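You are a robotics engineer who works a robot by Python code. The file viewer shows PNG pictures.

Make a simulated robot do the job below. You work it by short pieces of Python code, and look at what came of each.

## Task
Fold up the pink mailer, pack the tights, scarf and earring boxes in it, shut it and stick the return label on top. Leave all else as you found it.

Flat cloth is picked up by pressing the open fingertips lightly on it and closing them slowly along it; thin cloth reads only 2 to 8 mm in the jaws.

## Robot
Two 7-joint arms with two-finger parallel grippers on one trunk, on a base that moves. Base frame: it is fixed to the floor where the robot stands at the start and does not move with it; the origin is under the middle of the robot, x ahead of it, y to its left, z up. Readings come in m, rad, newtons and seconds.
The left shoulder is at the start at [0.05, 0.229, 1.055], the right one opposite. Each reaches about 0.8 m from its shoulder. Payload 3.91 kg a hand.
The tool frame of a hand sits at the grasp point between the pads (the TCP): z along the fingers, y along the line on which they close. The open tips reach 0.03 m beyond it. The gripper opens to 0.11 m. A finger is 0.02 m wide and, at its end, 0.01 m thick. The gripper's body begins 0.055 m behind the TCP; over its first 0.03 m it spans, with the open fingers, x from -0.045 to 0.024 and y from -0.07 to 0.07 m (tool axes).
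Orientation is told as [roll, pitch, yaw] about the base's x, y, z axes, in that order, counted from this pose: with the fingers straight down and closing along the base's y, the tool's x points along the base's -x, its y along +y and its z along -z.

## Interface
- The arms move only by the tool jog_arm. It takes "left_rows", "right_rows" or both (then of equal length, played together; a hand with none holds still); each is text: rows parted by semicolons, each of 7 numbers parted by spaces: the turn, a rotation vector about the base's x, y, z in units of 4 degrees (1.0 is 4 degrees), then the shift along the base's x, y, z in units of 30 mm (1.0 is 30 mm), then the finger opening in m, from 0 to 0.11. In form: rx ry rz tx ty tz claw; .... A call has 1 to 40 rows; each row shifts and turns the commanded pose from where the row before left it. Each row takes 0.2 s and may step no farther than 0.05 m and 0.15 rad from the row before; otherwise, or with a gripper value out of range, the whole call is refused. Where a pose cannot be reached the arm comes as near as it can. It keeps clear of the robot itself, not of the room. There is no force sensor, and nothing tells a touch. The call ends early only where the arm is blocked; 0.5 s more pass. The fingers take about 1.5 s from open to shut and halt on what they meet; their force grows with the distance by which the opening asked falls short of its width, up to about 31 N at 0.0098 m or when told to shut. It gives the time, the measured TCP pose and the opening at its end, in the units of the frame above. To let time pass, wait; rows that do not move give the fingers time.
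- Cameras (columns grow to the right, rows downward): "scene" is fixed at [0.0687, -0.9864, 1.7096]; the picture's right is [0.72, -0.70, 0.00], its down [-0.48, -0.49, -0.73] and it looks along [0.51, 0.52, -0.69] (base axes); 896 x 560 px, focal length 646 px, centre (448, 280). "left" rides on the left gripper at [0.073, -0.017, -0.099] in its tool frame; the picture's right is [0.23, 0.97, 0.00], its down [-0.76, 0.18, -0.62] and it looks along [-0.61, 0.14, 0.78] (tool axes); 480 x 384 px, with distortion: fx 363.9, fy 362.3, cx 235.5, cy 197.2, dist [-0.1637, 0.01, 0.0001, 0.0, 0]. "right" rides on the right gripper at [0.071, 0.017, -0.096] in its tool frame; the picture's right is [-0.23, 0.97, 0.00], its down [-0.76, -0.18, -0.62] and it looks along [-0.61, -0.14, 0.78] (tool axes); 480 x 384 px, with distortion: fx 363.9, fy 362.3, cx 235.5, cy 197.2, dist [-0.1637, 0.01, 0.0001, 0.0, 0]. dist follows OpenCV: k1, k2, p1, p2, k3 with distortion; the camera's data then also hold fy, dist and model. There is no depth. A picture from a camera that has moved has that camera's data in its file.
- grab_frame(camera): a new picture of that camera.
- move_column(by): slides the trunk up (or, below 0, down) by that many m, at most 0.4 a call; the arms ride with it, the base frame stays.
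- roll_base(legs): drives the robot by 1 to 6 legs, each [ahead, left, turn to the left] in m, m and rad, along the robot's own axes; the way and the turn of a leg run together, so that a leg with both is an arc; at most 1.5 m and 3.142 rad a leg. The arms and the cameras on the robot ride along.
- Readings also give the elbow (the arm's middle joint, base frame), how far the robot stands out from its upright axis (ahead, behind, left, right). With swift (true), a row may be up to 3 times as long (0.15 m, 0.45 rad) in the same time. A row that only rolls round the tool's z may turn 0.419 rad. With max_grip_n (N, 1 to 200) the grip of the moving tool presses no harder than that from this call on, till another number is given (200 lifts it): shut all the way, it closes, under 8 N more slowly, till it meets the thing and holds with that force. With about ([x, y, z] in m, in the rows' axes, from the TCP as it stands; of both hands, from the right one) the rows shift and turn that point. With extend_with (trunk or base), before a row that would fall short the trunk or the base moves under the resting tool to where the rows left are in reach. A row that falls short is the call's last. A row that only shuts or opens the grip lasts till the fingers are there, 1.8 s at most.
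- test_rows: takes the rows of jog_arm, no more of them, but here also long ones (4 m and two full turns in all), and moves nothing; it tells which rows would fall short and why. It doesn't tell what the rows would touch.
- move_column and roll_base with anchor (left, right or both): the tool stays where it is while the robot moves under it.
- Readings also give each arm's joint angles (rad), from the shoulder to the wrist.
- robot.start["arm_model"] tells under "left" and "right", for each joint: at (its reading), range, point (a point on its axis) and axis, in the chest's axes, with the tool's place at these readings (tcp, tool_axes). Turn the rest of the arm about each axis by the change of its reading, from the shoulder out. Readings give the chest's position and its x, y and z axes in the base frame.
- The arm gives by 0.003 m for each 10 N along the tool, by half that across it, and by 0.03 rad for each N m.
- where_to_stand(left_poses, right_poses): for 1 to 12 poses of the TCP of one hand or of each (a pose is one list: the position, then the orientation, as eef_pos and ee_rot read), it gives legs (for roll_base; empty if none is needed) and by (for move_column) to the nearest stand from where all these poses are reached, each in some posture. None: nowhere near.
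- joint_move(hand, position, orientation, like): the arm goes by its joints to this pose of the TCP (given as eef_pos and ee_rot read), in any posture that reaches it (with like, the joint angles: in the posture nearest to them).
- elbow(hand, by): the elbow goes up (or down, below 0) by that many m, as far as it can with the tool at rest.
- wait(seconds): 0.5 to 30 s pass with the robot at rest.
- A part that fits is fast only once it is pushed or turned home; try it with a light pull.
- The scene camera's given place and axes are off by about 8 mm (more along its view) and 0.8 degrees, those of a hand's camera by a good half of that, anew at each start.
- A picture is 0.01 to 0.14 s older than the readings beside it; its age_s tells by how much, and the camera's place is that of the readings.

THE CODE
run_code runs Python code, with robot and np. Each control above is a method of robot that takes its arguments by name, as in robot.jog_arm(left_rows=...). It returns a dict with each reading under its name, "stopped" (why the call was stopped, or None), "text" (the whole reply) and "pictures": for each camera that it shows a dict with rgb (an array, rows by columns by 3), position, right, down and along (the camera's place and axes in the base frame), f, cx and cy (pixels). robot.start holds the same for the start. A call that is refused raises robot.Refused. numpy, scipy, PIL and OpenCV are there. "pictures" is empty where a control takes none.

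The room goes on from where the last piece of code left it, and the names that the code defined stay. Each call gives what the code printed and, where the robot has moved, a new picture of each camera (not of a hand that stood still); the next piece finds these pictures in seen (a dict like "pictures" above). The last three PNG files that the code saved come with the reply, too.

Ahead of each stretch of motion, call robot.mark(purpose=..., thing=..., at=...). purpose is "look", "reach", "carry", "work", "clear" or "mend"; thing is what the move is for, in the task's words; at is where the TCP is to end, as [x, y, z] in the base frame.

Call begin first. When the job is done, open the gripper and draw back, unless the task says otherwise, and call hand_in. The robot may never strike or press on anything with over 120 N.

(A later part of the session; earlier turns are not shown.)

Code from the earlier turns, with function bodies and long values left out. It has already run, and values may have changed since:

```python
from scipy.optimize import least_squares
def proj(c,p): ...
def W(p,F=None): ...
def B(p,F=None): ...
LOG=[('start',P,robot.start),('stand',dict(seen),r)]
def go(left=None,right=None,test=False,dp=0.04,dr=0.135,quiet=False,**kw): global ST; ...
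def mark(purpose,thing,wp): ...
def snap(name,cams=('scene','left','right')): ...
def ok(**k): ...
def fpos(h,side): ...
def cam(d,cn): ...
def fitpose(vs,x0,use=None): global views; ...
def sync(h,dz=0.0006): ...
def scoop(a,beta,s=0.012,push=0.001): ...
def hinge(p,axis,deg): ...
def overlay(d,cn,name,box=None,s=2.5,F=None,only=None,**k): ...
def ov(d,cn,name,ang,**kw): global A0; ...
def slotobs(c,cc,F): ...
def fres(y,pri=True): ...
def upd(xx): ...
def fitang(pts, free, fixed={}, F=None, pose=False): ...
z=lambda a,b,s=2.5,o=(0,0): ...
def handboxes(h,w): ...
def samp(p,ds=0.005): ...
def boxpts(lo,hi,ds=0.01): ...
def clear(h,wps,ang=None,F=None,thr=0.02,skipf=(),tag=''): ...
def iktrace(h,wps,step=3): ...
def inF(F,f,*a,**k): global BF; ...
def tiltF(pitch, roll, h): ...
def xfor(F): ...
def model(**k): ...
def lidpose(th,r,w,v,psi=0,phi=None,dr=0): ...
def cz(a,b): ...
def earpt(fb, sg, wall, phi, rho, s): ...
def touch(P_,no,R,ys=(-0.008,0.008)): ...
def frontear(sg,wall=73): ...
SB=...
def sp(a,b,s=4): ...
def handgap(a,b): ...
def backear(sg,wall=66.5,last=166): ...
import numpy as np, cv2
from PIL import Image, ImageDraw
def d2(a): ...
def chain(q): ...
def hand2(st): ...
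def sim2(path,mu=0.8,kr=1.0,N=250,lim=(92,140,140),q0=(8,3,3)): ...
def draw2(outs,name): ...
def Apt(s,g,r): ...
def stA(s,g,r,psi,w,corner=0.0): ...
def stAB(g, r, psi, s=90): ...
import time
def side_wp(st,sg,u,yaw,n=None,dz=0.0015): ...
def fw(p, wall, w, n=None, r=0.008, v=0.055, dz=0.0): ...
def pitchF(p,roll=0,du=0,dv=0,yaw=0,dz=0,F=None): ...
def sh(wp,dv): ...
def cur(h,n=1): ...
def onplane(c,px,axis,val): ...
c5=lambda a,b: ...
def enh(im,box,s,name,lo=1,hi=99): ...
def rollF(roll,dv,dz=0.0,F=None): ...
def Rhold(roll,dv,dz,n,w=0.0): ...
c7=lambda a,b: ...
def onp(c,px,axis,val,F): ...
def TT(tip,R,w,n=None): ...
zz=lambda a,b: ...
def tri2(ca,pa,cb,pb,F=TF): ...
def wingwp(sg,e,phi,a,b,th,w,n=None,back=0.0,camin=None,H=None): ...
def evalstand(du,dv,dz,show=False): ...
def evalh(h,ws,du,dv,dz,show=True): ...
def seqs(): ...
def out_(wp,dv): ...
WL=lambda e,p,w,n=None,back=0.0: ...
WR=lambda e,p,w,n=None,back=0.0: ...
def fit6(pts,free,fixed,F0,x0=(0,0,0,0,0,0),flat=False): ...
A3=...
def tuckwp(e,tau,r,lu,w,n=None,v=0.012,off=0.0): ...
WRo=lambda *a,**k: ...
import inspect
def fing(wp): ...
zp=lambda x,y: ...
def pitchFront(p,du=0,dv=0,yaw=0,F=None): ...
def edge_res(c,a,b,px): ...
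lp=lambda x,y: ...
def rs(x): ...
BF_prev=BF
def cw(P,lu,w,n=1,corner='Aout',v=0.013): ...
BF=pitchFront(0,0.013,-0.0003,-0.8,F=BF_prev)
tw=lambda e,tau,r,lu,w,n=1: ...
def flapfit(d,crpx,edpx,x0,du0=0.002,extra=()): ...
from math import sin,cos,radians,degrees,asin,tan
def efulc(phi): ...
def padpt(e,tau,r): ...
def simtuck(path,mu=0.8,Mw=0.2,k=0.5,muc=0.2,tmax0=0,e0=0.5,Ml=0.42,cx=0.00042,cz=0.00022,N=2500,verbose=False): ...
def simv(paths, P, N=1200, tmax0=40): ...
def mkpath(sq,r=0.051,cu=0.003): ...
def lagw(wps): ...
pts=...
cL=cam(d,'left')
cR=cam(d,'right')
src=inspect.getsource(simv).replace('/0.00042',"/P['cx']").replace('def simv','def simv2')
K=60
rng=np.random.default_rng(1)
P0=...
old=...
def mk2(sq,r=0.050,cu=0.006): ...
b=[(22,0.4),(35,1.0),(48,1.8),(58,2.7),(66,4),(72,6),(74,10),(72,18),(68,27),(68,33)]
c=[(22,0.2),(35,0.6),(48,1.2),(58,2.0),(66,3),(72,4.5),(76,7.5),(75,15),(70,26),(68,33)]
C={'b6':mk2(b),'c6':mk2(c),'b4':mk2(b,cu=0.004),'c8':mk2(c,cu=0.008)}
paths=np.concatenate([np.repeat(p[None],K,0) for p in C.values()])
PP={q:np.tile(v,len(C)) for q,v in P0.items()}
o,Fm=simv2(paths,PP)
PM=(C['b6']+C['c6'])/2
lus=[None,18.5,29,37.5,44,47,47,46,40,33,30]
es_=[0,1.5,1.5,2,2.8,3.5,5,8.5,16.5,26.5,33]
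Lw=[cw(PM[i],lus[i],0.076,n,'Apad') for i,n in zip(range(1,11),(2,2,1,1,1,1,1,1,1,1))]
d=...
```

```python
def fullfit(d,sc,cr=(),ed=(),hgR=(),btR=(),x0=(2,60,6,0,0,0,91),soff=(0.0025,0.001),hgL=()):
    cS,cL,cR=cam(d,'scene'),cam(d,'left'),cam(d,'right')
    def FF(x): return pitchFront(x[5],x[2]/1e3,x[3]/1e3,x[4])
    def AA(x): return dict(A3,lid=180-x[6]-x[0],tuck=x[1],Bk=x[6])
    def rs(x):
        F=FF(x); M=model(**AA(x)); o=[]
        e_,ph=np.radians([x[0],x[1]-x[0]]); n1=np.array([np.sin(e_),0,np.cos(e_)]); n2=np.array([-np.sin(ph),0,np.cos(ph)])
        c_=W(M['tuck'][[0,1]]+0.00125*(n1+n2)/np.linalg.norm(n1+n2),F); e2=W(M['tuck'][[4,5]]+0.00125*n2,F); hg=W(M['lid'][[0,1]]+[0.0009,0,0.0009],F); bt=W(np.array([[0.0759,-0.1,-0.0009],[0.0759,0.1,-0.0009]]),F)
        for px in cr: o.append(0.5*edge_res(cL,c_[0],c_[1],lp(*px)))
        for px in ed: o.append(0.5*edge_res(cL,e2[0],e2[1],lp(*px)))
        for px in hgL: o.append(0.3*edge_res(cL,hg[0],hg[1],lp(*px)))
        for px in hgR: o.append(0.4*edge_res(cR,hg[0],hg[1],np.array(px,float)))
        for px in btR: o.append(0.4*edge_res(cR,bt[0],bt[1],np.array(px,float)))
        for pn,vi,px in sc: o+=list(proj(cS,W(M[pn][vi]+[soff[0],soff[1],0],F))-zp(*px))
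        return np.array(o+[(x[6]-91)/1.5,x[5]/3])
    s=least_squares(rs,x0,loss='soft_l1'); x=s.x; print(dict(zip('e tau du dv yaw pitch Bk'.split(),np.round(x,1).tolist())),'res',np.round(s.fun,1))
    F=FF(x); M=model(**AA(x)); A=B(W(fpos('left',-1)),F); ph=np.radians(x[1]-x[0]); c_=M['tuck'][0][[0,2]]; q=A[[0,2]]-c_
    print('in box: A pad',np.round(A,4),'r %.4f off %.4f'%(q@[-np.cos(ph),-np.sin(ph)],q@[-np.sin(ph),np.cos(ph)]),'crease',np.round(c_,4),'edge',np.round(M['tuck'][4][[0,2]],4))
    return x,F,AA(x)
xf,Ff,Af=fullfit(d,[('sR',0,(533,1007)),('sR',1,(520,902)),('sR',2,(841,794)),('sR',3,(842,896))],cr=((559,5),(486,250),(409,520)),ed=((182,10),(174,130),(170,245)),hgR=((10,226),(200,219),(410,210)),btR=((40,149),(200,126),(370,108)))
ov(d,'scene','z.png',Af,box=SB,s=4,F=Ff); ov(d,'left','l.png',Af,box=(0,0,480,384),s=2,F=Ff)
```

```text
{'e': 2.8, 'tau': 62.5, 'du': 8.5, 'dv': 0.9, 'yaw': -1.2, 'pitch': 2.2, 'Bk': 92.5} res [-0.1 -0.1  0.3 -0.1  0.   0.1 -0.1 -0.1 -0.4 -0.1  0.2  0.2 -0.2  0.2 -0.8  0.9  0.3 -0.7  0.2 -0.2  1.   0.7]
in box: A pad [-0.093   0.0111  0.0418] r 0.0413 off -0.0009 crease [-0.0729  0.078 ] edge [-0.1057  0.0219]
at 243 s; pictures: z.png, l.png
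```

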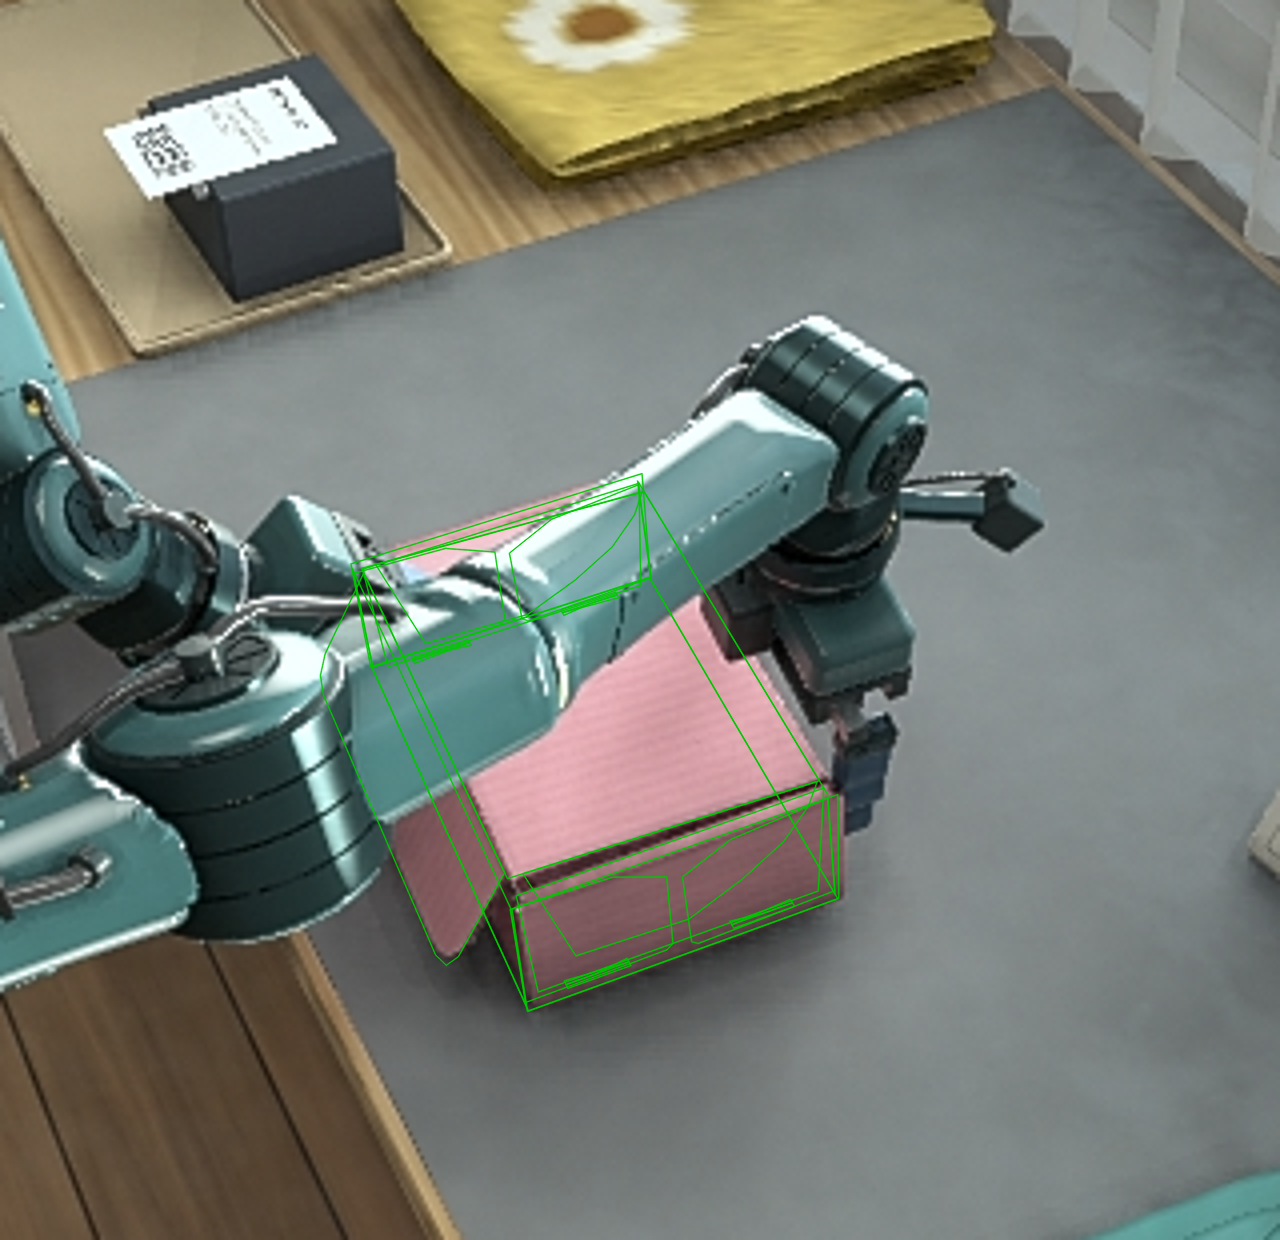

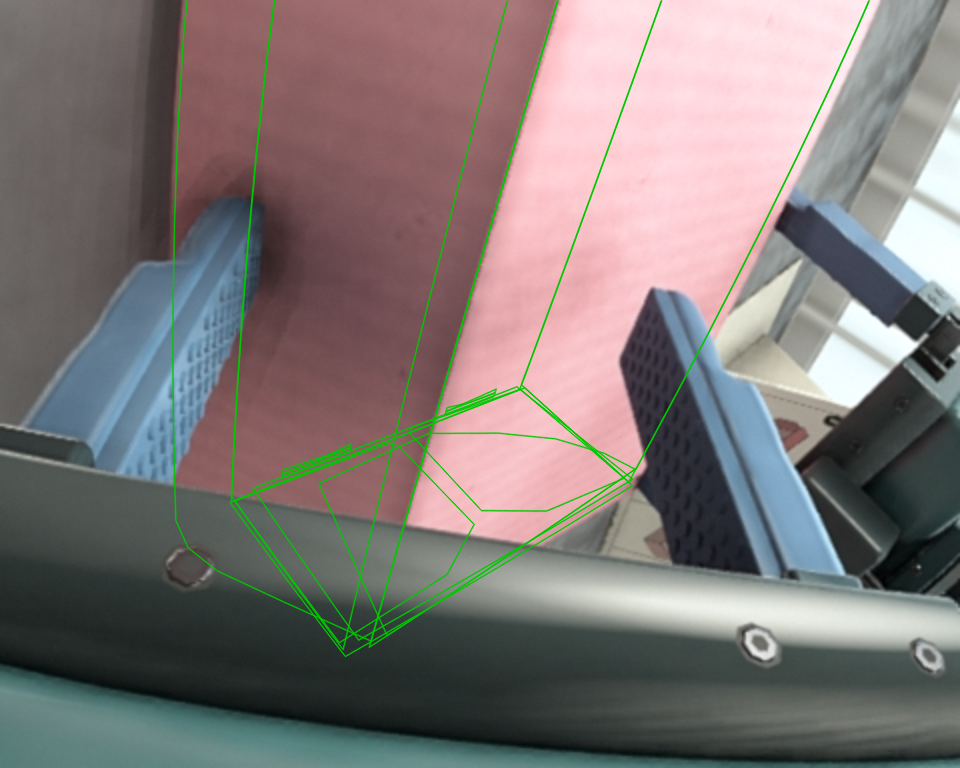

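```python
def simw(paths,P,S=None,N=1000,tmax0=40):
    # paths (n,m,3): commanded pad u,z,lu
    n,m,_=paths.shape; mu,Mw,k,muc,fu,fz_,ca,cl,cb,kl=[P[q] for q in ('mu','Mw','k','muc','fu','fz','ca','cl','cb','kl')]
    pa=paths+np.stack([P['ou'],P['oz'],0*mu],1)[:,None]
    if S is None:
        e=np.full(n,0.02); tmax=np.full(n,radians(tmax0)); ph=0.55*(tmax-0.253)-e; px,pz=pa[:,0,0].copy(),pa[:,0,1].copy(); rs_=np.full(n,0.05); rf_=np.full(n,0.006); ew=e.copy(); b_=np.full(n,-0.002)
    else: e,tmax,ph,px,pz,rs_,rf_,ew,b_=[x.copy() for x in S]
    kn=1.5e4; out=[]
    for j in range(1,m):
        for i in range(N):
            s=min(1,(i+1)/(N*0.8)); q=pa[:,j-1]+(pa[:,j]-pa[:,j-1])*s; l=q[:,2]*0.0174533; cy,sy=np.cos(l),np.sin(l)
            ce,se,cp,sp_=np.cos(e),np.sin(e),np.cos(ph),np.sin(ph); cu,cz_=0.075-0.145*ce,0.071+0.145*se
            a,b=px-b_-cu,pz-cz_; r=-a*cp-b*sp_; Fn=np.maximum(0,-kn*(-a*sp_+b*cp-0.00125))*(r<0.066)
            T=np.clip(kn*(r-rs_),-mu*Fn,mu*Fn); rs_=r-T/kn; fx=Fn*sp_-T*cp; fz=-Fn*cp-T*sp_
            a,b=fu-cu,fz_-cz_; rf=-a*cp-b*sp_; g=-a*sp_+b*cp+0.00125; R=np.maximum(0,kn*g)*(g<0.004)*(rf<0.065)
            T=np.clip(kn*(rf-rf_),-muc*R,muc*R); rf_=rf-T/kn
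            ta=e+ph; tmax=np.maximum(tmax,ta); Mt=k*(ta-0.55*(tmax-0.253))
            mw=np.clip(100*(ew-e),-Mw,Mw); ew=e+mw/100
            e=e+(0.145*((fx-R*sp_-T*cp)*se+(fz+R*cp-T*sp_)*ce)-Mt+k*kl*(0.846-e)+mw)/900; ph=ph+(Fn*r-R*rf-Mt)/110
            du,dz=q[:,0]-px,q[:,1]-pz; fy=(du*cy+dz*sy)/ca; fl=(du*sy-dz*cy)/cl
            px=px+(fy*cy+fl*sy-fx)/3e4; pz=pz+(fy*sy-fl*cy-fz)/3e4
            net=fx-(b_+0.002)/cb; tf=0.5*np.maximum(0,2-fz); b_=b_+(net-np.clip(net,-tf,tf))/3e4
        out.append(np.stack([np.degrees(e),np.degrees(e+ph),r*1e3,fx,fz,px*1e3,pz*1e3,b_*1e3,R,np.degrees(tmax)],1))
    return np.array(out),(e,tmax,ph,px,pz,rs_,rf_,ew,b_)
K=2500; rng=np.random.default_rng(2); U=lambda a,b:rng.uniform(a,b,K)
PA=dict(mu=U(0.35,1.0),Mw=U(0.0,0.5),k=U(0.45,0.8),kl=U(0.7,1.2),muc=U(0.1,0.4),fu=-0.0763+U(0.001,0.005),fz=0.0705-U(0,0.002),ou=U(-0.002,0.0005),oz=U(-0.0005,0.0012),ca=U(0.0005,0.0012),cl=U(0.0002,0.0005),cb=U(0.00025,0.0006))
p5=np.array([(-0.1182,0.068,4)]+[tuple(fing(w)[1])+(l,) for w,l in zip(Lw[:7],lus[1:8])])
p3=np.array([(-0.1187,0.078,-3.5),(-0.1169,0.069,3.5),(-0.115,0.0616,11),(-0.1099,0.0547,19),(-0.1014,0.0512,27),(-0.0919,0.0548,32),(-0.0869,0.0605,33)])
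t0=time.time()
o5,S5=simw(np.repeat(p5[None],K,0),PA); o3,_=simw(np.repeat(p3[None],K,0),PA,tmax0=14.5); print(time.time()-t0)
A5=fpos('left',-1); print('A now',A5)
ch=((o5[-1,:,0]-2.8)/0.8)**2+((o5[-1,:,1]-64)/2.5)**2+((o5[-1,:,2]-41)/1.5)**2+((o5[-1,:,5]-A5[0]*1e3)/1)**2+((o5[-1,:,6]-A5[2]*1e3)/1)**2+((o5[-1,:,7]-2.7)/1.2)**2
ch+=((o3[-1,:,0]-1.0)/0.8)**2+((o3[-1,:,1]-31)/3)**2+((o3[-1,:,2]-27)/1.5)**2+((o3[-1,:,5]+91.7)/1.2)**2+((o3[-1,:,6]-60.3)/1)**2
idx=np.argsort(ch)[:60]; print('chi',np.round(ch[idx][[0,10,30,59]],1))
for q in PA: print(q,np.round(np.percentile(PA[q][idx],[5,25,50,75,95]),5))
print(np.round(np.median(o5[:,idx],1),1)); print(np.round(np.median(o3[-1,idx],0),1))
```

```text
16.590402603149414
A now [-0.0858  0.0124  0.0411]
chi [ 4.8  7.2  9.  10.8]
mu [0.3629 0.4377 0.5014 0.591  0.7114]
Mw [0.251  0.3405 0.4347 0.4682 0.4905]
k [0.4959 0.5466 0.6497 0.7355 0.7681]
kl [0.7466 0.8341 0.9583 1.0391 1.1587]
muc [0.1278 0.2141 0.2711 0.3381 0.3857]
fu [-0.0745 -0.0737 -0.0728 -0.0721 -0.0715]
fz [0.0687 0.0689 0.0696 0.0699 0.0704]
ou [-0.0019 -0.0016 -0.0011 -0.0004  0.0002]
oz [-0.0004 -0.0001  0.0001  0.0006  0.001 ]
ca [0.0008 0.0009 0.001  0.0011 0.0012]
cl [0.0002 0.0003 0.0003 0.0004 0.0005]
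cb [0.0003 0.0003 0.0004 0.0005 0.0006]
[[   1.6   26.8   48.4   -0.1   -3.3 -116.2   55.3   -2.     0.    40. ]
 [   1.2   37.3   48.2    3.4   -4.3 -111.5   46.3   -1.9    0.    40. ]
 [   1.2   49.    48.2    6.2   -4.6 -103.9   39.1   -0.8    5.3   49. ]
 [   1.4   57.8   48.1    8.9   -3.9  -96.7   34.8    0.5   13.3   57.8]
 [   1.5   63.2   48.    11.    -2.8  -91.4   32.9    1.6   18.8   63.2]
 [   1.9   66.4   47.7   12.5   -0.2  -87.9   33.3    2.7   15.    66.4]
 [   2.2   65.7   40.8   13.5    0.1  -85.2   40.7    3.1    6.8   67. ]]
[  1.   31.5  25.8   8.   -4.9 -92.5  61.2  -0.    0.   36.6]
at 243 s; pictures: none, as the robot has not moved
```

```python
ii=idx[:40]; PE={q:v[ii] for q,v in PA.items()}; SE=[x[ii] for x in S5]
lu2=[46,46,45,41,36,32]
m0=np.array([(-0.0690,0.0445),(-0.0640,0.050),(-0.0620,0.062),(-0.0590,0.080),(-0.054,0.098),(-0.049,0.112)]); sd_=np.full_like(m0,0.003)
def evalp(Xs,N=700):
    n=len(Xs); Pth=np.concatenate([np.broadcast_to(p5[-1],(n,1,3)),np.concatenate([Xs,np.broadcast_to(np.array(lu2,float)[None,:,None],(n,len(lu2),1))],2)],1)
    o,S=simw(np.repeat(Pth,len(ii),0),{q:np.tile(v,n) for q,v in PE.items()},S=[np.tile(x,n) for x in SE],N=N)
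    return o.reshape(len(lu2),n,len(ii),-1)
rng=np.random.default_rng(3); t0=time.time()
for it in range(7):
    Xs=m0+sd_*rng.standard_normal((48,)+m0.shape); Xs[0]=m0; o=evalp(Xs)
    cost=(np.minimum(((o[-1,...,0]-32)/2)**2,30)+np.minimum(((o[-1,...,1]-99)/4)**2,30)+np.minimum(np.maximum(0,41-o[-1,...,2])/1.5,30)+np.hypot(o[...,3],o[...,4]).max(0)/2+np.maximum(0,o[-1,...,9]-103)/2).mean(1)
    cost+=2e3*(np.diff(Xs,2,axis=1)**2).sum((1,2))
    el=np.argsort(cost)[:8]; m0=Xs[el].mean(0); sd_=0.6*sd_+0.4*Xs[el].std(0); print(it,np.round(cost[[0,el[0]]],1),round(time.time()-t0))
o=evalp(m0[None],N=1200)[:,0]; print(np.round(m0,4).tolist())
for pc in (5,50,95): print(pc); print(np.round(np.percentile(o,pc,axis=1),1))
```

```text
0 [49.3 43. ] 3
1 [43.4 39.1] 7
2 [40.1 36.5] 10
3 [40.  35.9] 14
4 [38.3 26.6] 18
5 [30.1 23.4] 21
6 [24.  19.2] 26
[[-0.058, 0.0341], [-0.0556, 0.0528], [-0.0556, 0.0631], [-0.0535, 0.0783], [-0.0545, 0.0986], [-0.0466, 0.115]]
5
[[  0.6  83.3  40.3  11.1 -11.7 -70.8  31.7   2.7   0.   83.3]
 [  2.1  75.4  34.1  11.8   1.2 -72.8  42.3   2.5   0.   83.3]
 [  4.   76.8  27.4  12.1  -0.5 -71.9  54.1   2.4   0.   84.8]
 [ 10.8  85.7  26.2  11.9  -2.5 -68.3  71.3   2.5   0.   88.1]
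 [ 19.2  84.6  25.6  10.6  -2.7 -67.9  93.7   1.8   0.   90.8]
 [ 26.5  89.8  25.4  11.2  -4.9 -61.2 111.    1.8   0.   92.1]]
50
[[  1.8  88.6  41.7  19.6  -8.5 -68.4  33.8   4.1  40.5  88.6]
 [  5.8  85.1  40.7  19.4   2.6 -70.5  45.6   5.6  14.3  88.6]
 [ 10.4  89.4  40.7  18.2   1.7 -69.5  56.7   5.3   4.5  89.6]
 [ 17.   94.6  40.8  16.7   0.2 -66.6  73.4   4.9   0.4  94.6]
 [ 25.3  94.5  40.5  14.4  -1.3 -65.9  95.3   4.2   0.   97. ]
 [ 32.7  99.2  40.5  15.2  -2.9 -58.8 112.5   4.2   0.   99.7]]
95
[[  2.8  93.5  44.   24.   -1.6 -65.4  35.8   6.2  57.7  93.5]
 [  8.2  99.7  42.8  24.4   5.5 -64.6  49.4   8.7  37.4  99.7]
 [ 12.4 101.3  42.9  24.4   3.  -64.8  59.9   7.9  14.6 101.3]
 [ 18.9 104.3  43.   20.7   1.3 -62.   76.8   7.    4.3 104.3]
 [ 27.2  99.9  42.9  17.7  -0.1 -62.5  97.9   6.8   0.  104.3]
 [ 34.7 104.   42.9  18.5  -1.1 -55.1 114.6   6.8   0.  104.3]]
at 243 s; pictures: none, as the robot has not moved
```

```python
devL=np.array([0,0.001,0])
w1=cw((-0.060,0.0362),47,0.076,3,'Apad')
if ok(left=[w1]):
    mark('work','tuck flap of the pink mailer',w1)
    go(left=[w1])
    d=snap('tk6'); print(fpos('left',-1))
    enh(d['scene']['rgb'],SB,4,'z.png')
    Image.fromarray(d['left']['rgb']).resize((960,768),Image.BICUBIC).save('l.png')
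```

```text
3 rows: every row is in reach
left  tcp [-0.0727  0.0118  0.0874] tip [-0.0519  0.0113  0.0658] w 0.0767 dev mm [-16.7  -2.2   3. ] deg [-0.2  3.2 -1.1] q [ 2.09 -0.04 -2.24  1.83  1.08 -0.97  0.47]
right tcp [ 0.093  -0.0455  0.0781] tip [ 0.0941 -0.0402  0.0486] w 0.1098 dev mm [ 5.9 -2.9  5.6] deg [ 0.2 -2.  -2.1] q [ 1.65  0.11 -1.94  0.55 -1.08  1.35  0.47]
t 244.4 chest z 1.0532 stopped None
[-0.0796  0.0117  0.0392]
at 244 s; pictures: scene, right, left, z.png, l.png
```

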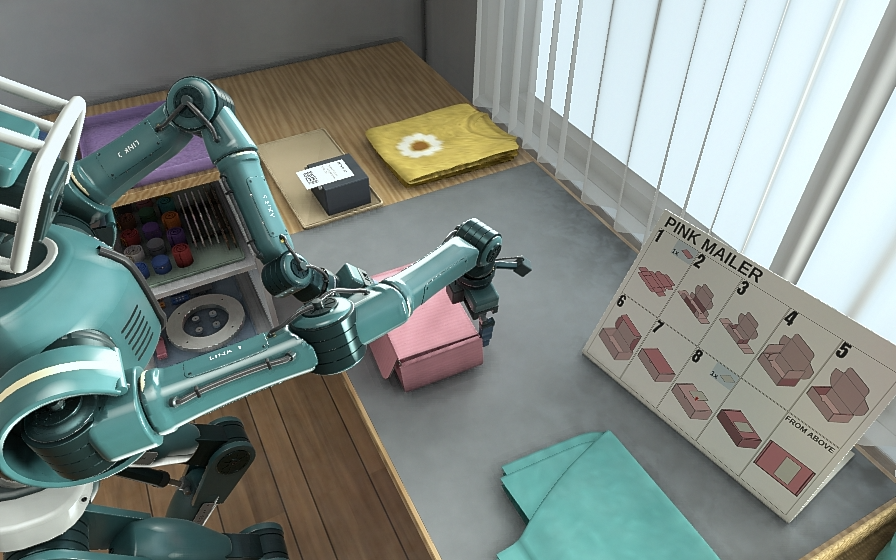

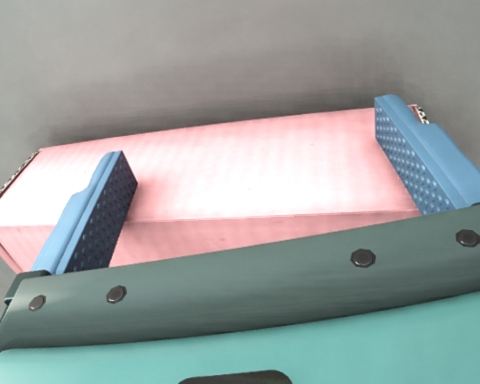

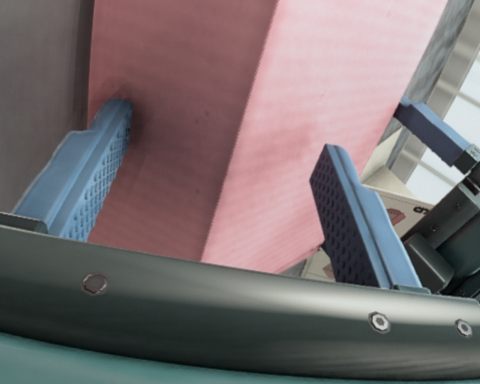

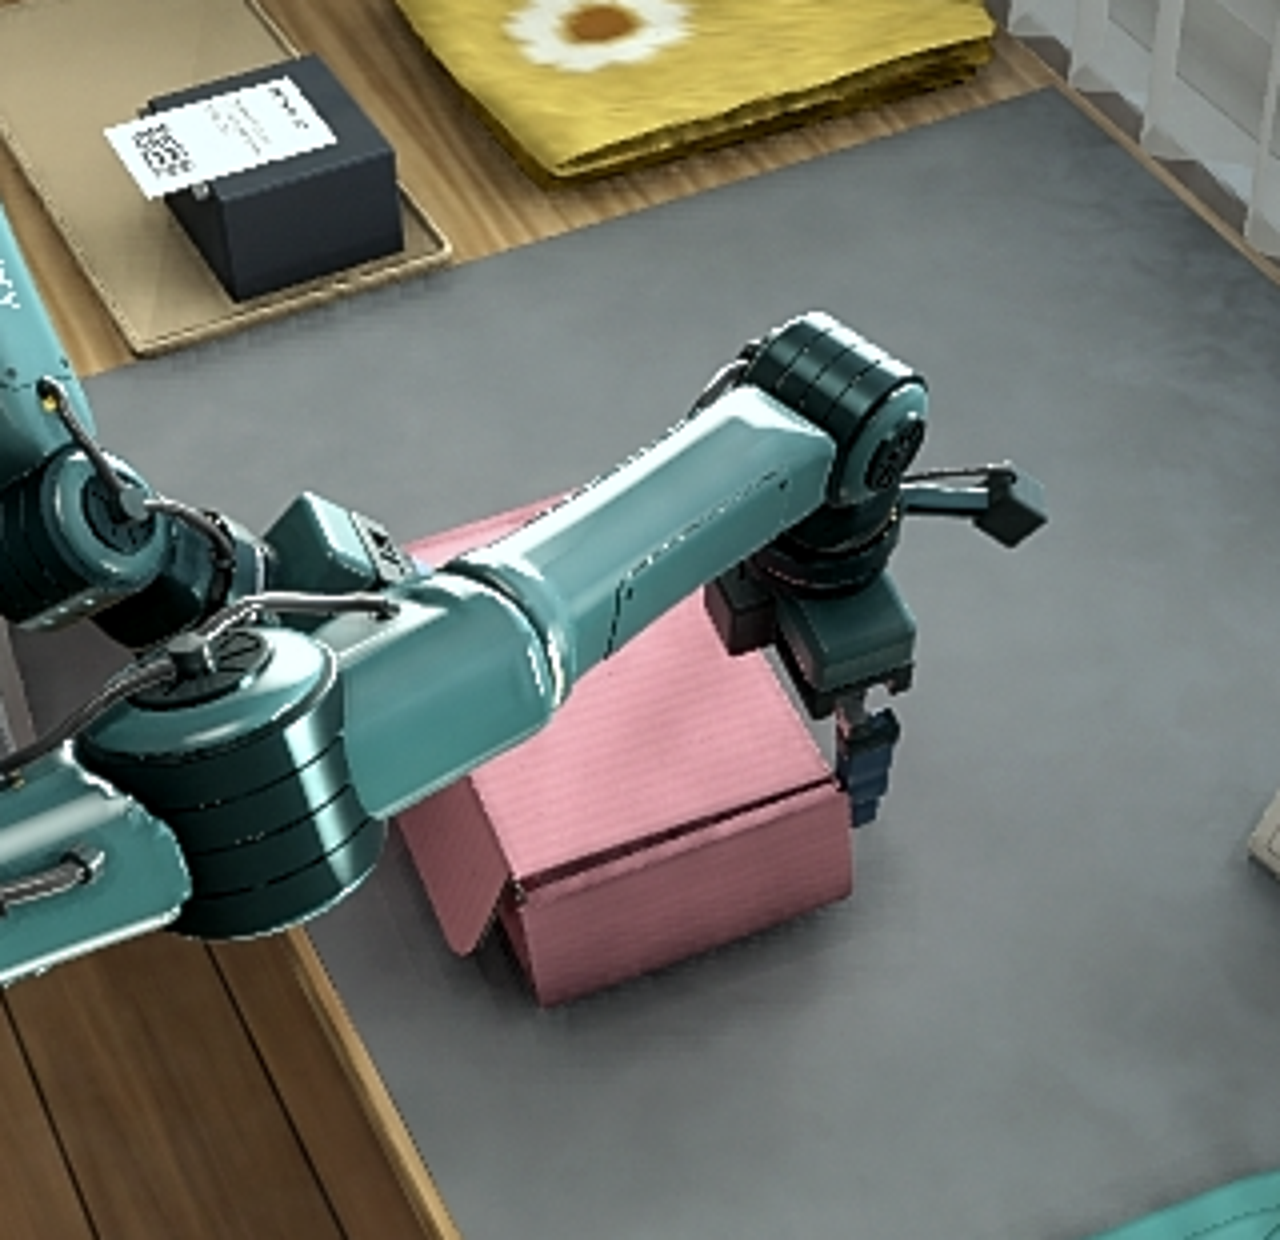

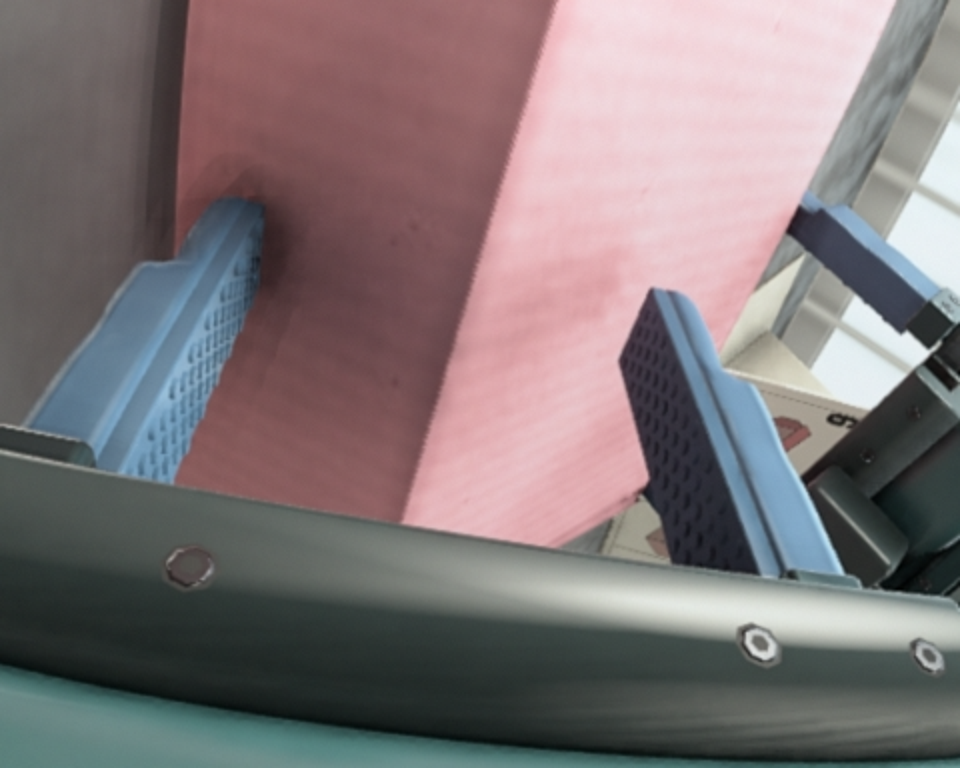

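```python
xf,Ff,Af=fullfit(d,[('sR',0,(543,1006)),('sR',1,(524,904)),('sR',2,(847,793)),('sR',3,(851,893))],cr=((555,5),(480,250),(402,520)),ed=((189,10),(181,130),(176,245)),hgR=((10,227),(200,219),(410,209)),btR=((42,149),(200,126),(370,108)),x0=(3,66,10,0,-1,3,92))
A6=fpos('left',-1)
K=3000; rng=np.random.default_rng(5)
lo=dict(mu=0.3,Mw=0.0,k=0.45,kl=0.4,muc=0.15,fu=-0.0763,fz=0.068,ou=-0.002,oz=-0.0005,ca=0.0002,cl=0.0002,cb=0.0001)
hi=dict(mu=1.0,Mw=0.45,k=1.1,kl=1.15,muc=0.8,fu=-0.071,fz=0.0705,ou=0.0005,oz=0.0012,ca=0.0012,cl=0.0006,cb=0.0006)
ks=list(lo); LO=np.array([lo[q] for q in ks]); HI=np.array([hi[q] for q in ks])
p6=np.vstack([p5,[(-0.068,0.0405,46.5),(-0.060,0.0362,47)]])
def chi(X):
    P={q:X[:,i] for i,q in enumerate(ks)}; n=len(X)
    o,S=simw(np.repeat(p6[None],n,0),P,N=700); o3,_=simw(np.repeat(p3[None],n,0),P,tmax0=14.5,N=600); a=o[6]; b=o[8]; c=o3[-1]
    ch=((a[:,0]-2.8)/1)**2+((a[:,1]-63)/2.5)**2+((a[:,2]-41)/1.5)**2+((a[:,5]-A5[0]*1e3)/1.2)**2+((a[:,6]-A5[2]*1e3)/1.2)**2+((a[:,7]-2.7)/1.5)**2
    ch+=((c[:,0]-1.0)/1)**2+((c[:,1]-31)/3)**2+((c[:,2]-27)/1.5)**2+((c[:,5]+91.7)/1.2)**2+((c[:,6]-60.3)/1.2)**2
    ch+=((b[:,1]-xf[1])/3)**2+((b[:,5]-A6[0]*1e3)/1.5)**2+((b[:,6]-A6[2]*1e3)/1.5)**2+((b[:,7]-4.5)/2)**2
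    ch+=(np.maximum(0,P['Mw']-0.49*P['k']*P['kl'])/0.03)**2
    return np.nan_to_num(ch,nan=1e6),o,S
X=rng.uniform(LO,HI,(K,len(ks))); t0=time.time()
for it in range(4):
    ch,o6,S6=chi(X); idx=np.argsort(ch)[:120]; print(it,np.round(ch[idx][[0,20,60,119]],1),round(time.time()-t0))
    if it<3: X=np.vstack([X[idx],np.clip(X[rng.choice(idx,1400)]+0.55*(X[rng.choice(idx,1400)]-X[rng.choice(idx,1400)]),LO,HI)])
for i,q in enumerate(ks): print(q,np.round(np.percentile(X[idx,i],[5,25,50,75,95]),5))
print(np.round(np.median(o6[:,idx],1),1))
```

```text
{'e': 2.7, 'tau': 66.7, 'du': 13.7, 'dv': -0.1, 'yaw': -2.0, 'pitch': 3.3, 'Bk': 91.9} res [ 0.5 -0.2 -0.3 -0.1 -0.1  0.1 -0.5 -0.1 -0.  -0.1  0.3  0.3 -0.6  0.1 -0.3  0.3  0.6 -0.8  0.4  0.   0.6  1.1]
in box: A pad [-0.0913  0.0112  0.0403] r 0.0422 off 0.0006 crease [-0.0722  0.0779] edge [-0.1008  0.0195]
0 [35.4 49.  61.  68.6] 16
1 [31.7 39.6 44.9 48.9] 25
2 [25.  32.5 36.  39. ] 34
3 [23.7 28.2 30.3 32. ] 43
mu [0.3    0.3554 0.4095 0.4608 0.5389]
Mw [0.     0.0491 0.2856 0.3827 0.45  ]
k [0.45   0.45   0.5934 0.7687 0.9208]
kl [0.5356 0.9167 1.0796 1.15   1.15  ]
muc [0.163  0.3155 0.3931 0.4445 0.5028]
fu [-0.0763 -0.076  -0.0755 -0.0749 -0.0743]
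fz [0.068  0.0682 0.0685 0.0691 0.0699]
ou [-0.002  -0.0018 -0.0013 -0.0007 -0.    ]
oz [-0.0005 -0.0004 -0.0001  0.0002  0.0006]
ca [0.0008 0.001  0.0011 0.0012 0.0012]
cl [0.0005 0.0005 0.0006 0.0006 0.0006]
cb [0.0004 0.0005 0.0005 0.0006 0.0006]
[[   1.9   27.6   49.     0.2   -3.  -116.8   55.4   -2.     0.    40. ]
 [   1.5   37.    48.9    3.2   -4.1 -112.3   47.    -1.9    0.    40. ]
 [   1.6   47.6   49.     6.4   -5.5 -105.1   40.5   -0.6   11.1   47.6]
 [   1.8   55.1   48.9    9.6   -5.9  -98.5   36.9    1.    22.1   55.1]
 [   2.    59.6   48.8   12.3   -5.2  -93.9   35.2    2.4   28.8   59.6]
 [   2.4   62.3   48.7   14.1   -2.9  -90.6   35.4    3.8   26.2   62.3]
 [   3.    62.    41.9   14.2   -2.2  -87.5   42.7    4.2   16.2   63.1]
 [   3.    68.3   42.1   18.2   -5.6  -82.1   40.3    5.3   33.5   68.3]
 [   3.    74.8   42.4   22.4   -9.4  -76.3   38.2    6.4   52.1   74.8]]
at 244 s; pictures: none, as the robot has not moved
```

```python
devL=np.array([0.0008,0.001,-0.0005])
ofs=np.array([-0.002,0])
pp_=[(-0.078,0.041),(-0.096,0.049),padpt(4,40,0.043)+ofs,padpt(10,38,0.043)+ofs,padpt(16,37,0.043)+ofs]
print(np.round(pp_,4).tolist())
Lw2=[cw(p,l,0.076,1,'Apad') for p,l in zip(pp_,(45,41,36,29,23))]
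if ok(left=Lw2):
    mark('mend','tuck flap of the pink mailer',Lw2[-1])
    go(left=Lw2)
    d=snap('tk7'); print(fpos('left',-1))
    enh(d['scene']['rgb'],SB,4,'z.png')
    Image.fromarray(d['left']['rgb']).resize((960,768),Image.BICUBIC).save('l.png')
```

```text
[[-0.078, 0.041], [-0.096, 0.049], [-0.1072, 0.0569], [-0.1084, 0.0771], [-0.107, 0.0967]]
5 rows: every row is in reach
left  tcp [-0.0828  0.0134  0.1381] tip [-0.0712  0.0134  0.1105] w 0.0758 dev mm [ 0.1 -0.6 -0.5] deg [-0.1  0.2  0.2] q [ 2.11  0.08 -2.04  1.66  1.69 -1.08 -0.11]
right tcp [ 0.0873 -0.0446  0.0733] tip [ 0.0872 -0.0394  0.0438] w 0.1099 dev mm [ 0.2 -1.9  0.8] deg [-0.  -0.1 -0. ] q [ 1.65  0.1  -1.93  0.56 -1.07  1.37  0.44]
t 246.3 chest z 1.053 stopped None
[-0.1061  0.0133  0.0958]
at 246 s; pictures: scene, right, left, z.png, l.png
```

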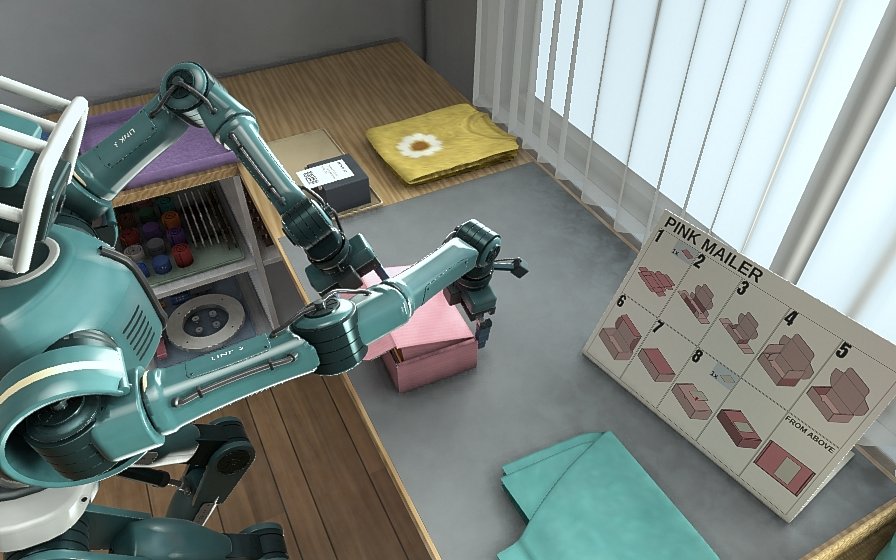

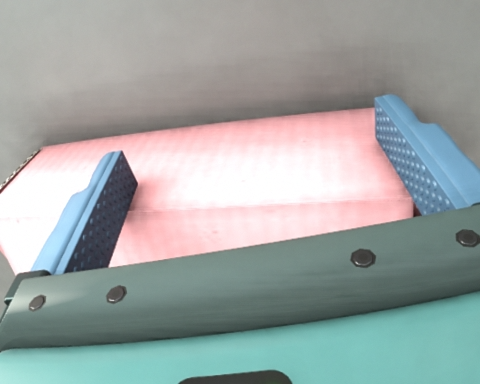

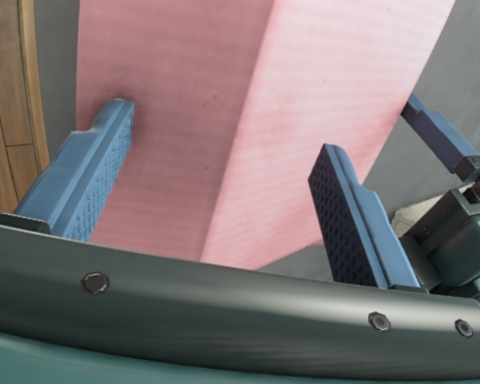

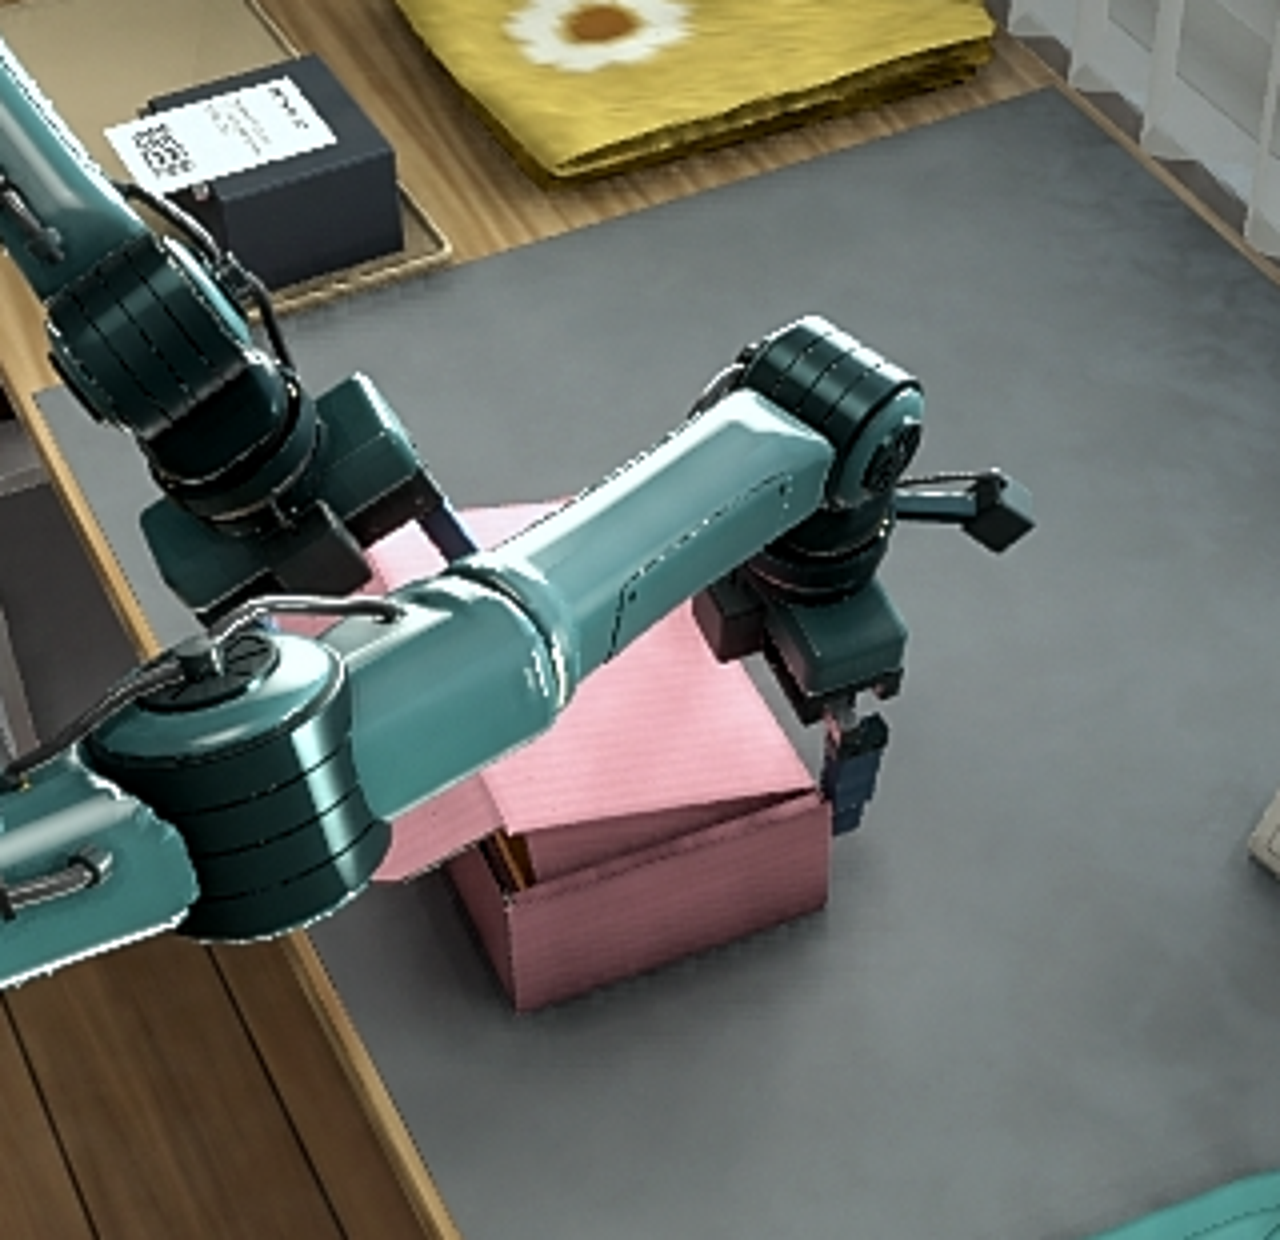

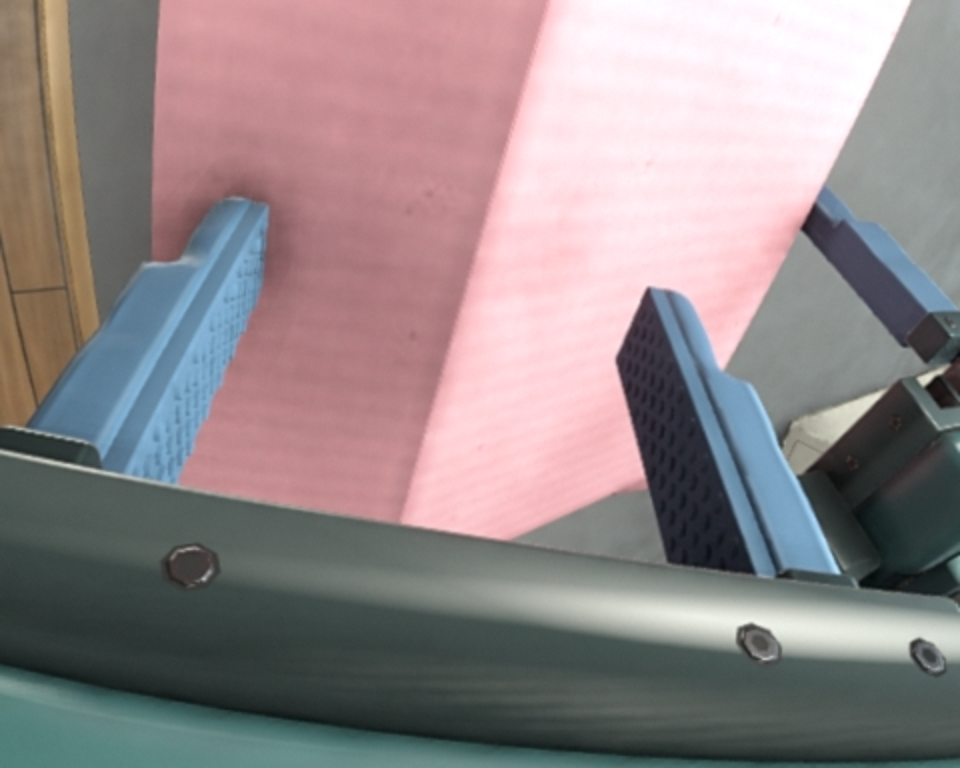

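```python
xf,Ff,Af=fullfit(d,[('sR',0,(518,1011)),('sR',1,(511,905)),('sR',2,(829,801)),('sR',3,(826,905))],cr=((547,5),(478,250),(401,520)),ed=((161,10),(154,130),(152,245)),hgR=((10,218),(200,210),(410,200)),btR=((42,148),(200,126),(370,108)),x0=(15,37,0,0,0,0,91))
# average several frames against grain
fr=[robot.grab_frame(camera='scene')['pictures']['scene']['rgb'].astype(float) for _ in range(6)]
av=np.mean(fr,0)
bx=(372,330,422,380)
def zoomim(im,bx,s=16,g=0.6):
    a=np.clip(im[bx[1]:bx[3],bx[0]:bx[2]]/200,0,1)**g
    return Image.fromarray((a*255).astype(np.uint8)).resize(((bx[2]-bx[0])*s,(bx[3]-bx[1])*s),Image.BICUBIC)
Wd=Image.new('RGB',(1600,800)); Wd.paste(zoomim(LOG[70][1]['scene']['rgb'].astype(float),bx),(0,0)); Wd.paste(zoomim(av,bx),(800,0)); Wd.save('z.png')
zoomim(LOG[65][1]['scene']['rgb'].astype(float),(360,290,480,400),8,0.8).save('y.png')
```

```text
{'e': 13.8, 'tau': 31.7, 'du': -0.3, 'dv': 1.5, 'yaw': -0.3, 'pitch': -0.2, 'Bk': 91.5} res [-0.1  0.2 -0.2 -0.3  0.1  0.3  0.  -0.1 -0.2 -0.3 -0.1  0.1 -0.3  0.3 -0.8  0.6  0.5 -0.5  0.  -0.2  0.4 -0.1]
in box: A pad [-0.1062  0.0116  0.0957] r 0.0397 off 0.0023 crease [-0.0677  0.1057] edge [-0.1296  0.0857]
at 246 s; pictures: z.png, y.png
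```

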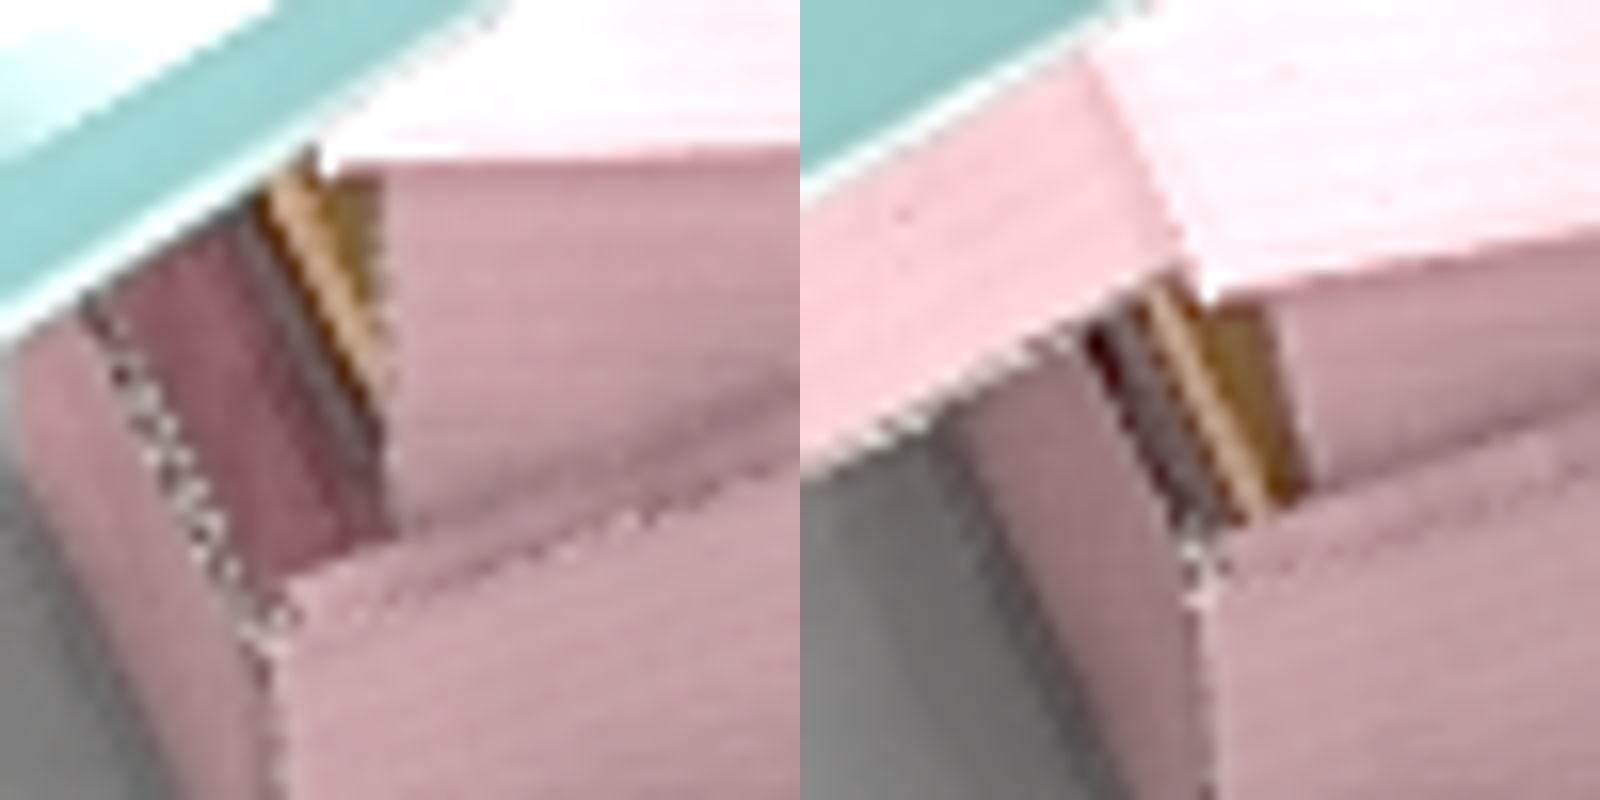

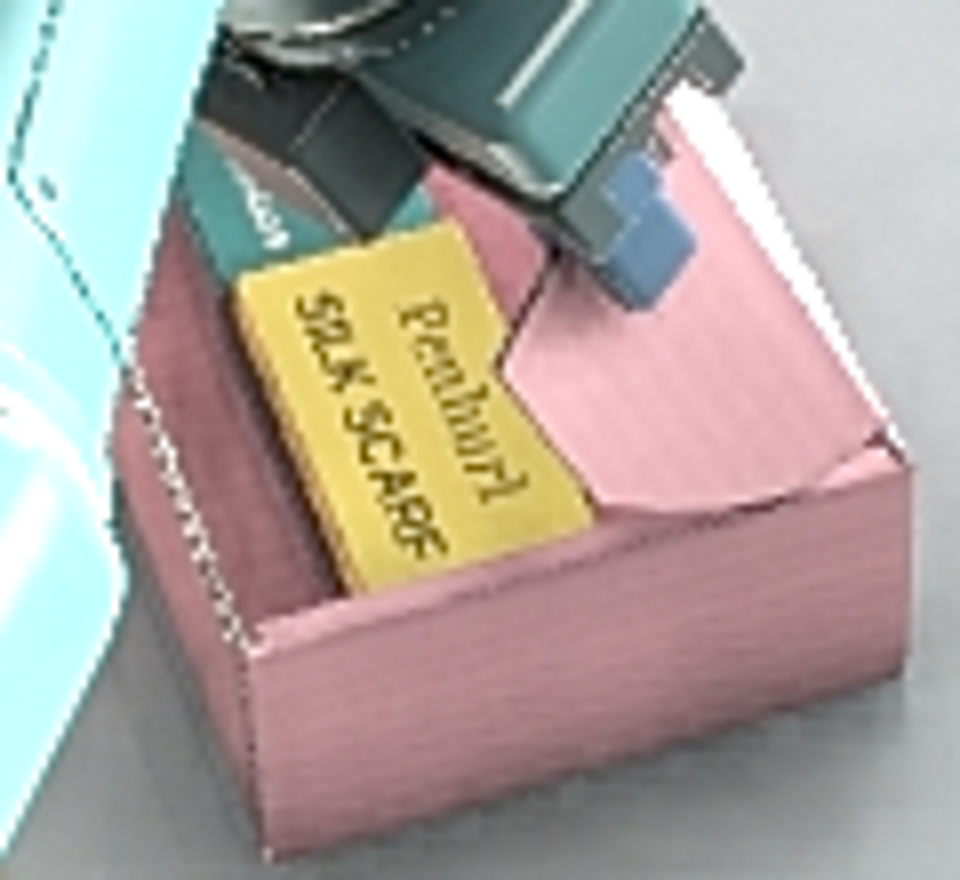

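```python
cS=cam(d,'scene')
q16=lambda x,y:np.array([372+x/16-0.5,330+y/16-0.5])
def line_u(px,zz_,F): return np.round(onp(cS,px,2,zz_,F),4).tolist()
for nm,F,fw_,top,mid,bot in (('before',BF_prev,((85,300),(200,520)),((305,180),(385,340)),((255,200),(385,430)),((215,215),(380,520))),('now',Ff,((1075-800,325),(1180-800,525)),((1175-800,285),(1275-800,505)),((1135-800,295),(1240-800,520)),((1105-800,330),(1200-800,520)))):
    print(nm,'wall top',[line_u(q16(*p),0.0705,F) for p in fw_])
    for zz_ in (0.035,0.045): print('  scarf top edge z',zz_,[line_u(q16(*p),zz_,F) for p in top])
    print('  scarf bottom edge z .022',[line_u(q16(*p),0.022,F) for p in mid]); print('  tights bottom z .001',[line_u(q16(*p),0.001,F) for p in bot])
for k_ in ('HT','Hs','hT','DIM','dims','ITEMS','items'):
    if k_ in globals(): print(k_,globals()[k_])
import glob
print(sorted(glob.glob('/workdir/runs/start0/*'))[-15:])
```

```text
before wall top [[-0.0779, -0.0601, 0.0705], [-0.0775, -0.0942, 0.0705]]
  scarf top edge z 0.035 [[-0.0408, -0.0238, 0.035], [-0.0413, -0.0499, 0.035]]
  scarf top edge z 0.045 [[-0.0434, -0.0323, 0.045], [-0.0439, -0.0582, 0.045]]
  scarf bottom edge z .022 [[-0.0437, -0.0131, 0.022], [-0.0428, -0.0516, 0.022]]
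  tights bottom z .001 [[-0.0435, 0.0047, 0.001], [-0.0428, -0.0469, 0.001]]
now wall top [[-0.0721, -0.0734, 0.0705], [-0.0714, -0.1041, 0.0705]]
  scarf top edge z 0.035 [[-0.0513, -0.0426, 0.035], [-0.0523, -0.0772, 0.035]]
  scarf top edge z 0.045 [[-0.0538, -0.051, 0.045], [-0.0548, -0.0852, 0.045]]
  scarf bottom edge z .022 [[-0.0527, -0.0312, 0.022], [-0.0534, -0.0673, 0.022]]
  tights bottom z .001 [[-0.0526, -0.0172, 0.001], [-0.0525, -0.0486, 0.001]]
['/workdir/runs/start0/c1.png', '/workdir/runs/start0/c2.png', '/workdir/runs/start0/l.png', '/workdir/runs/start0/now.json', '/workdir/runs/start0/o1.png', '/workdir/runs/start0/o2.png', '/workdir/runs/start0/o3.png', '/workdir/runs/start0/pics', '/workdir/runs/start0/printed.txt', '/workdir/runs/start0/r.png', '/workdir/runs/start0/s.png', '/workdir/runs/start0/s2.png', '/workdir/runs/start0/tmp.png', '/workdir/runs/start0/y.png', '/workdir/runs/start0/z.png']
at 246 s; pictures: none, as the robot has not moved
```

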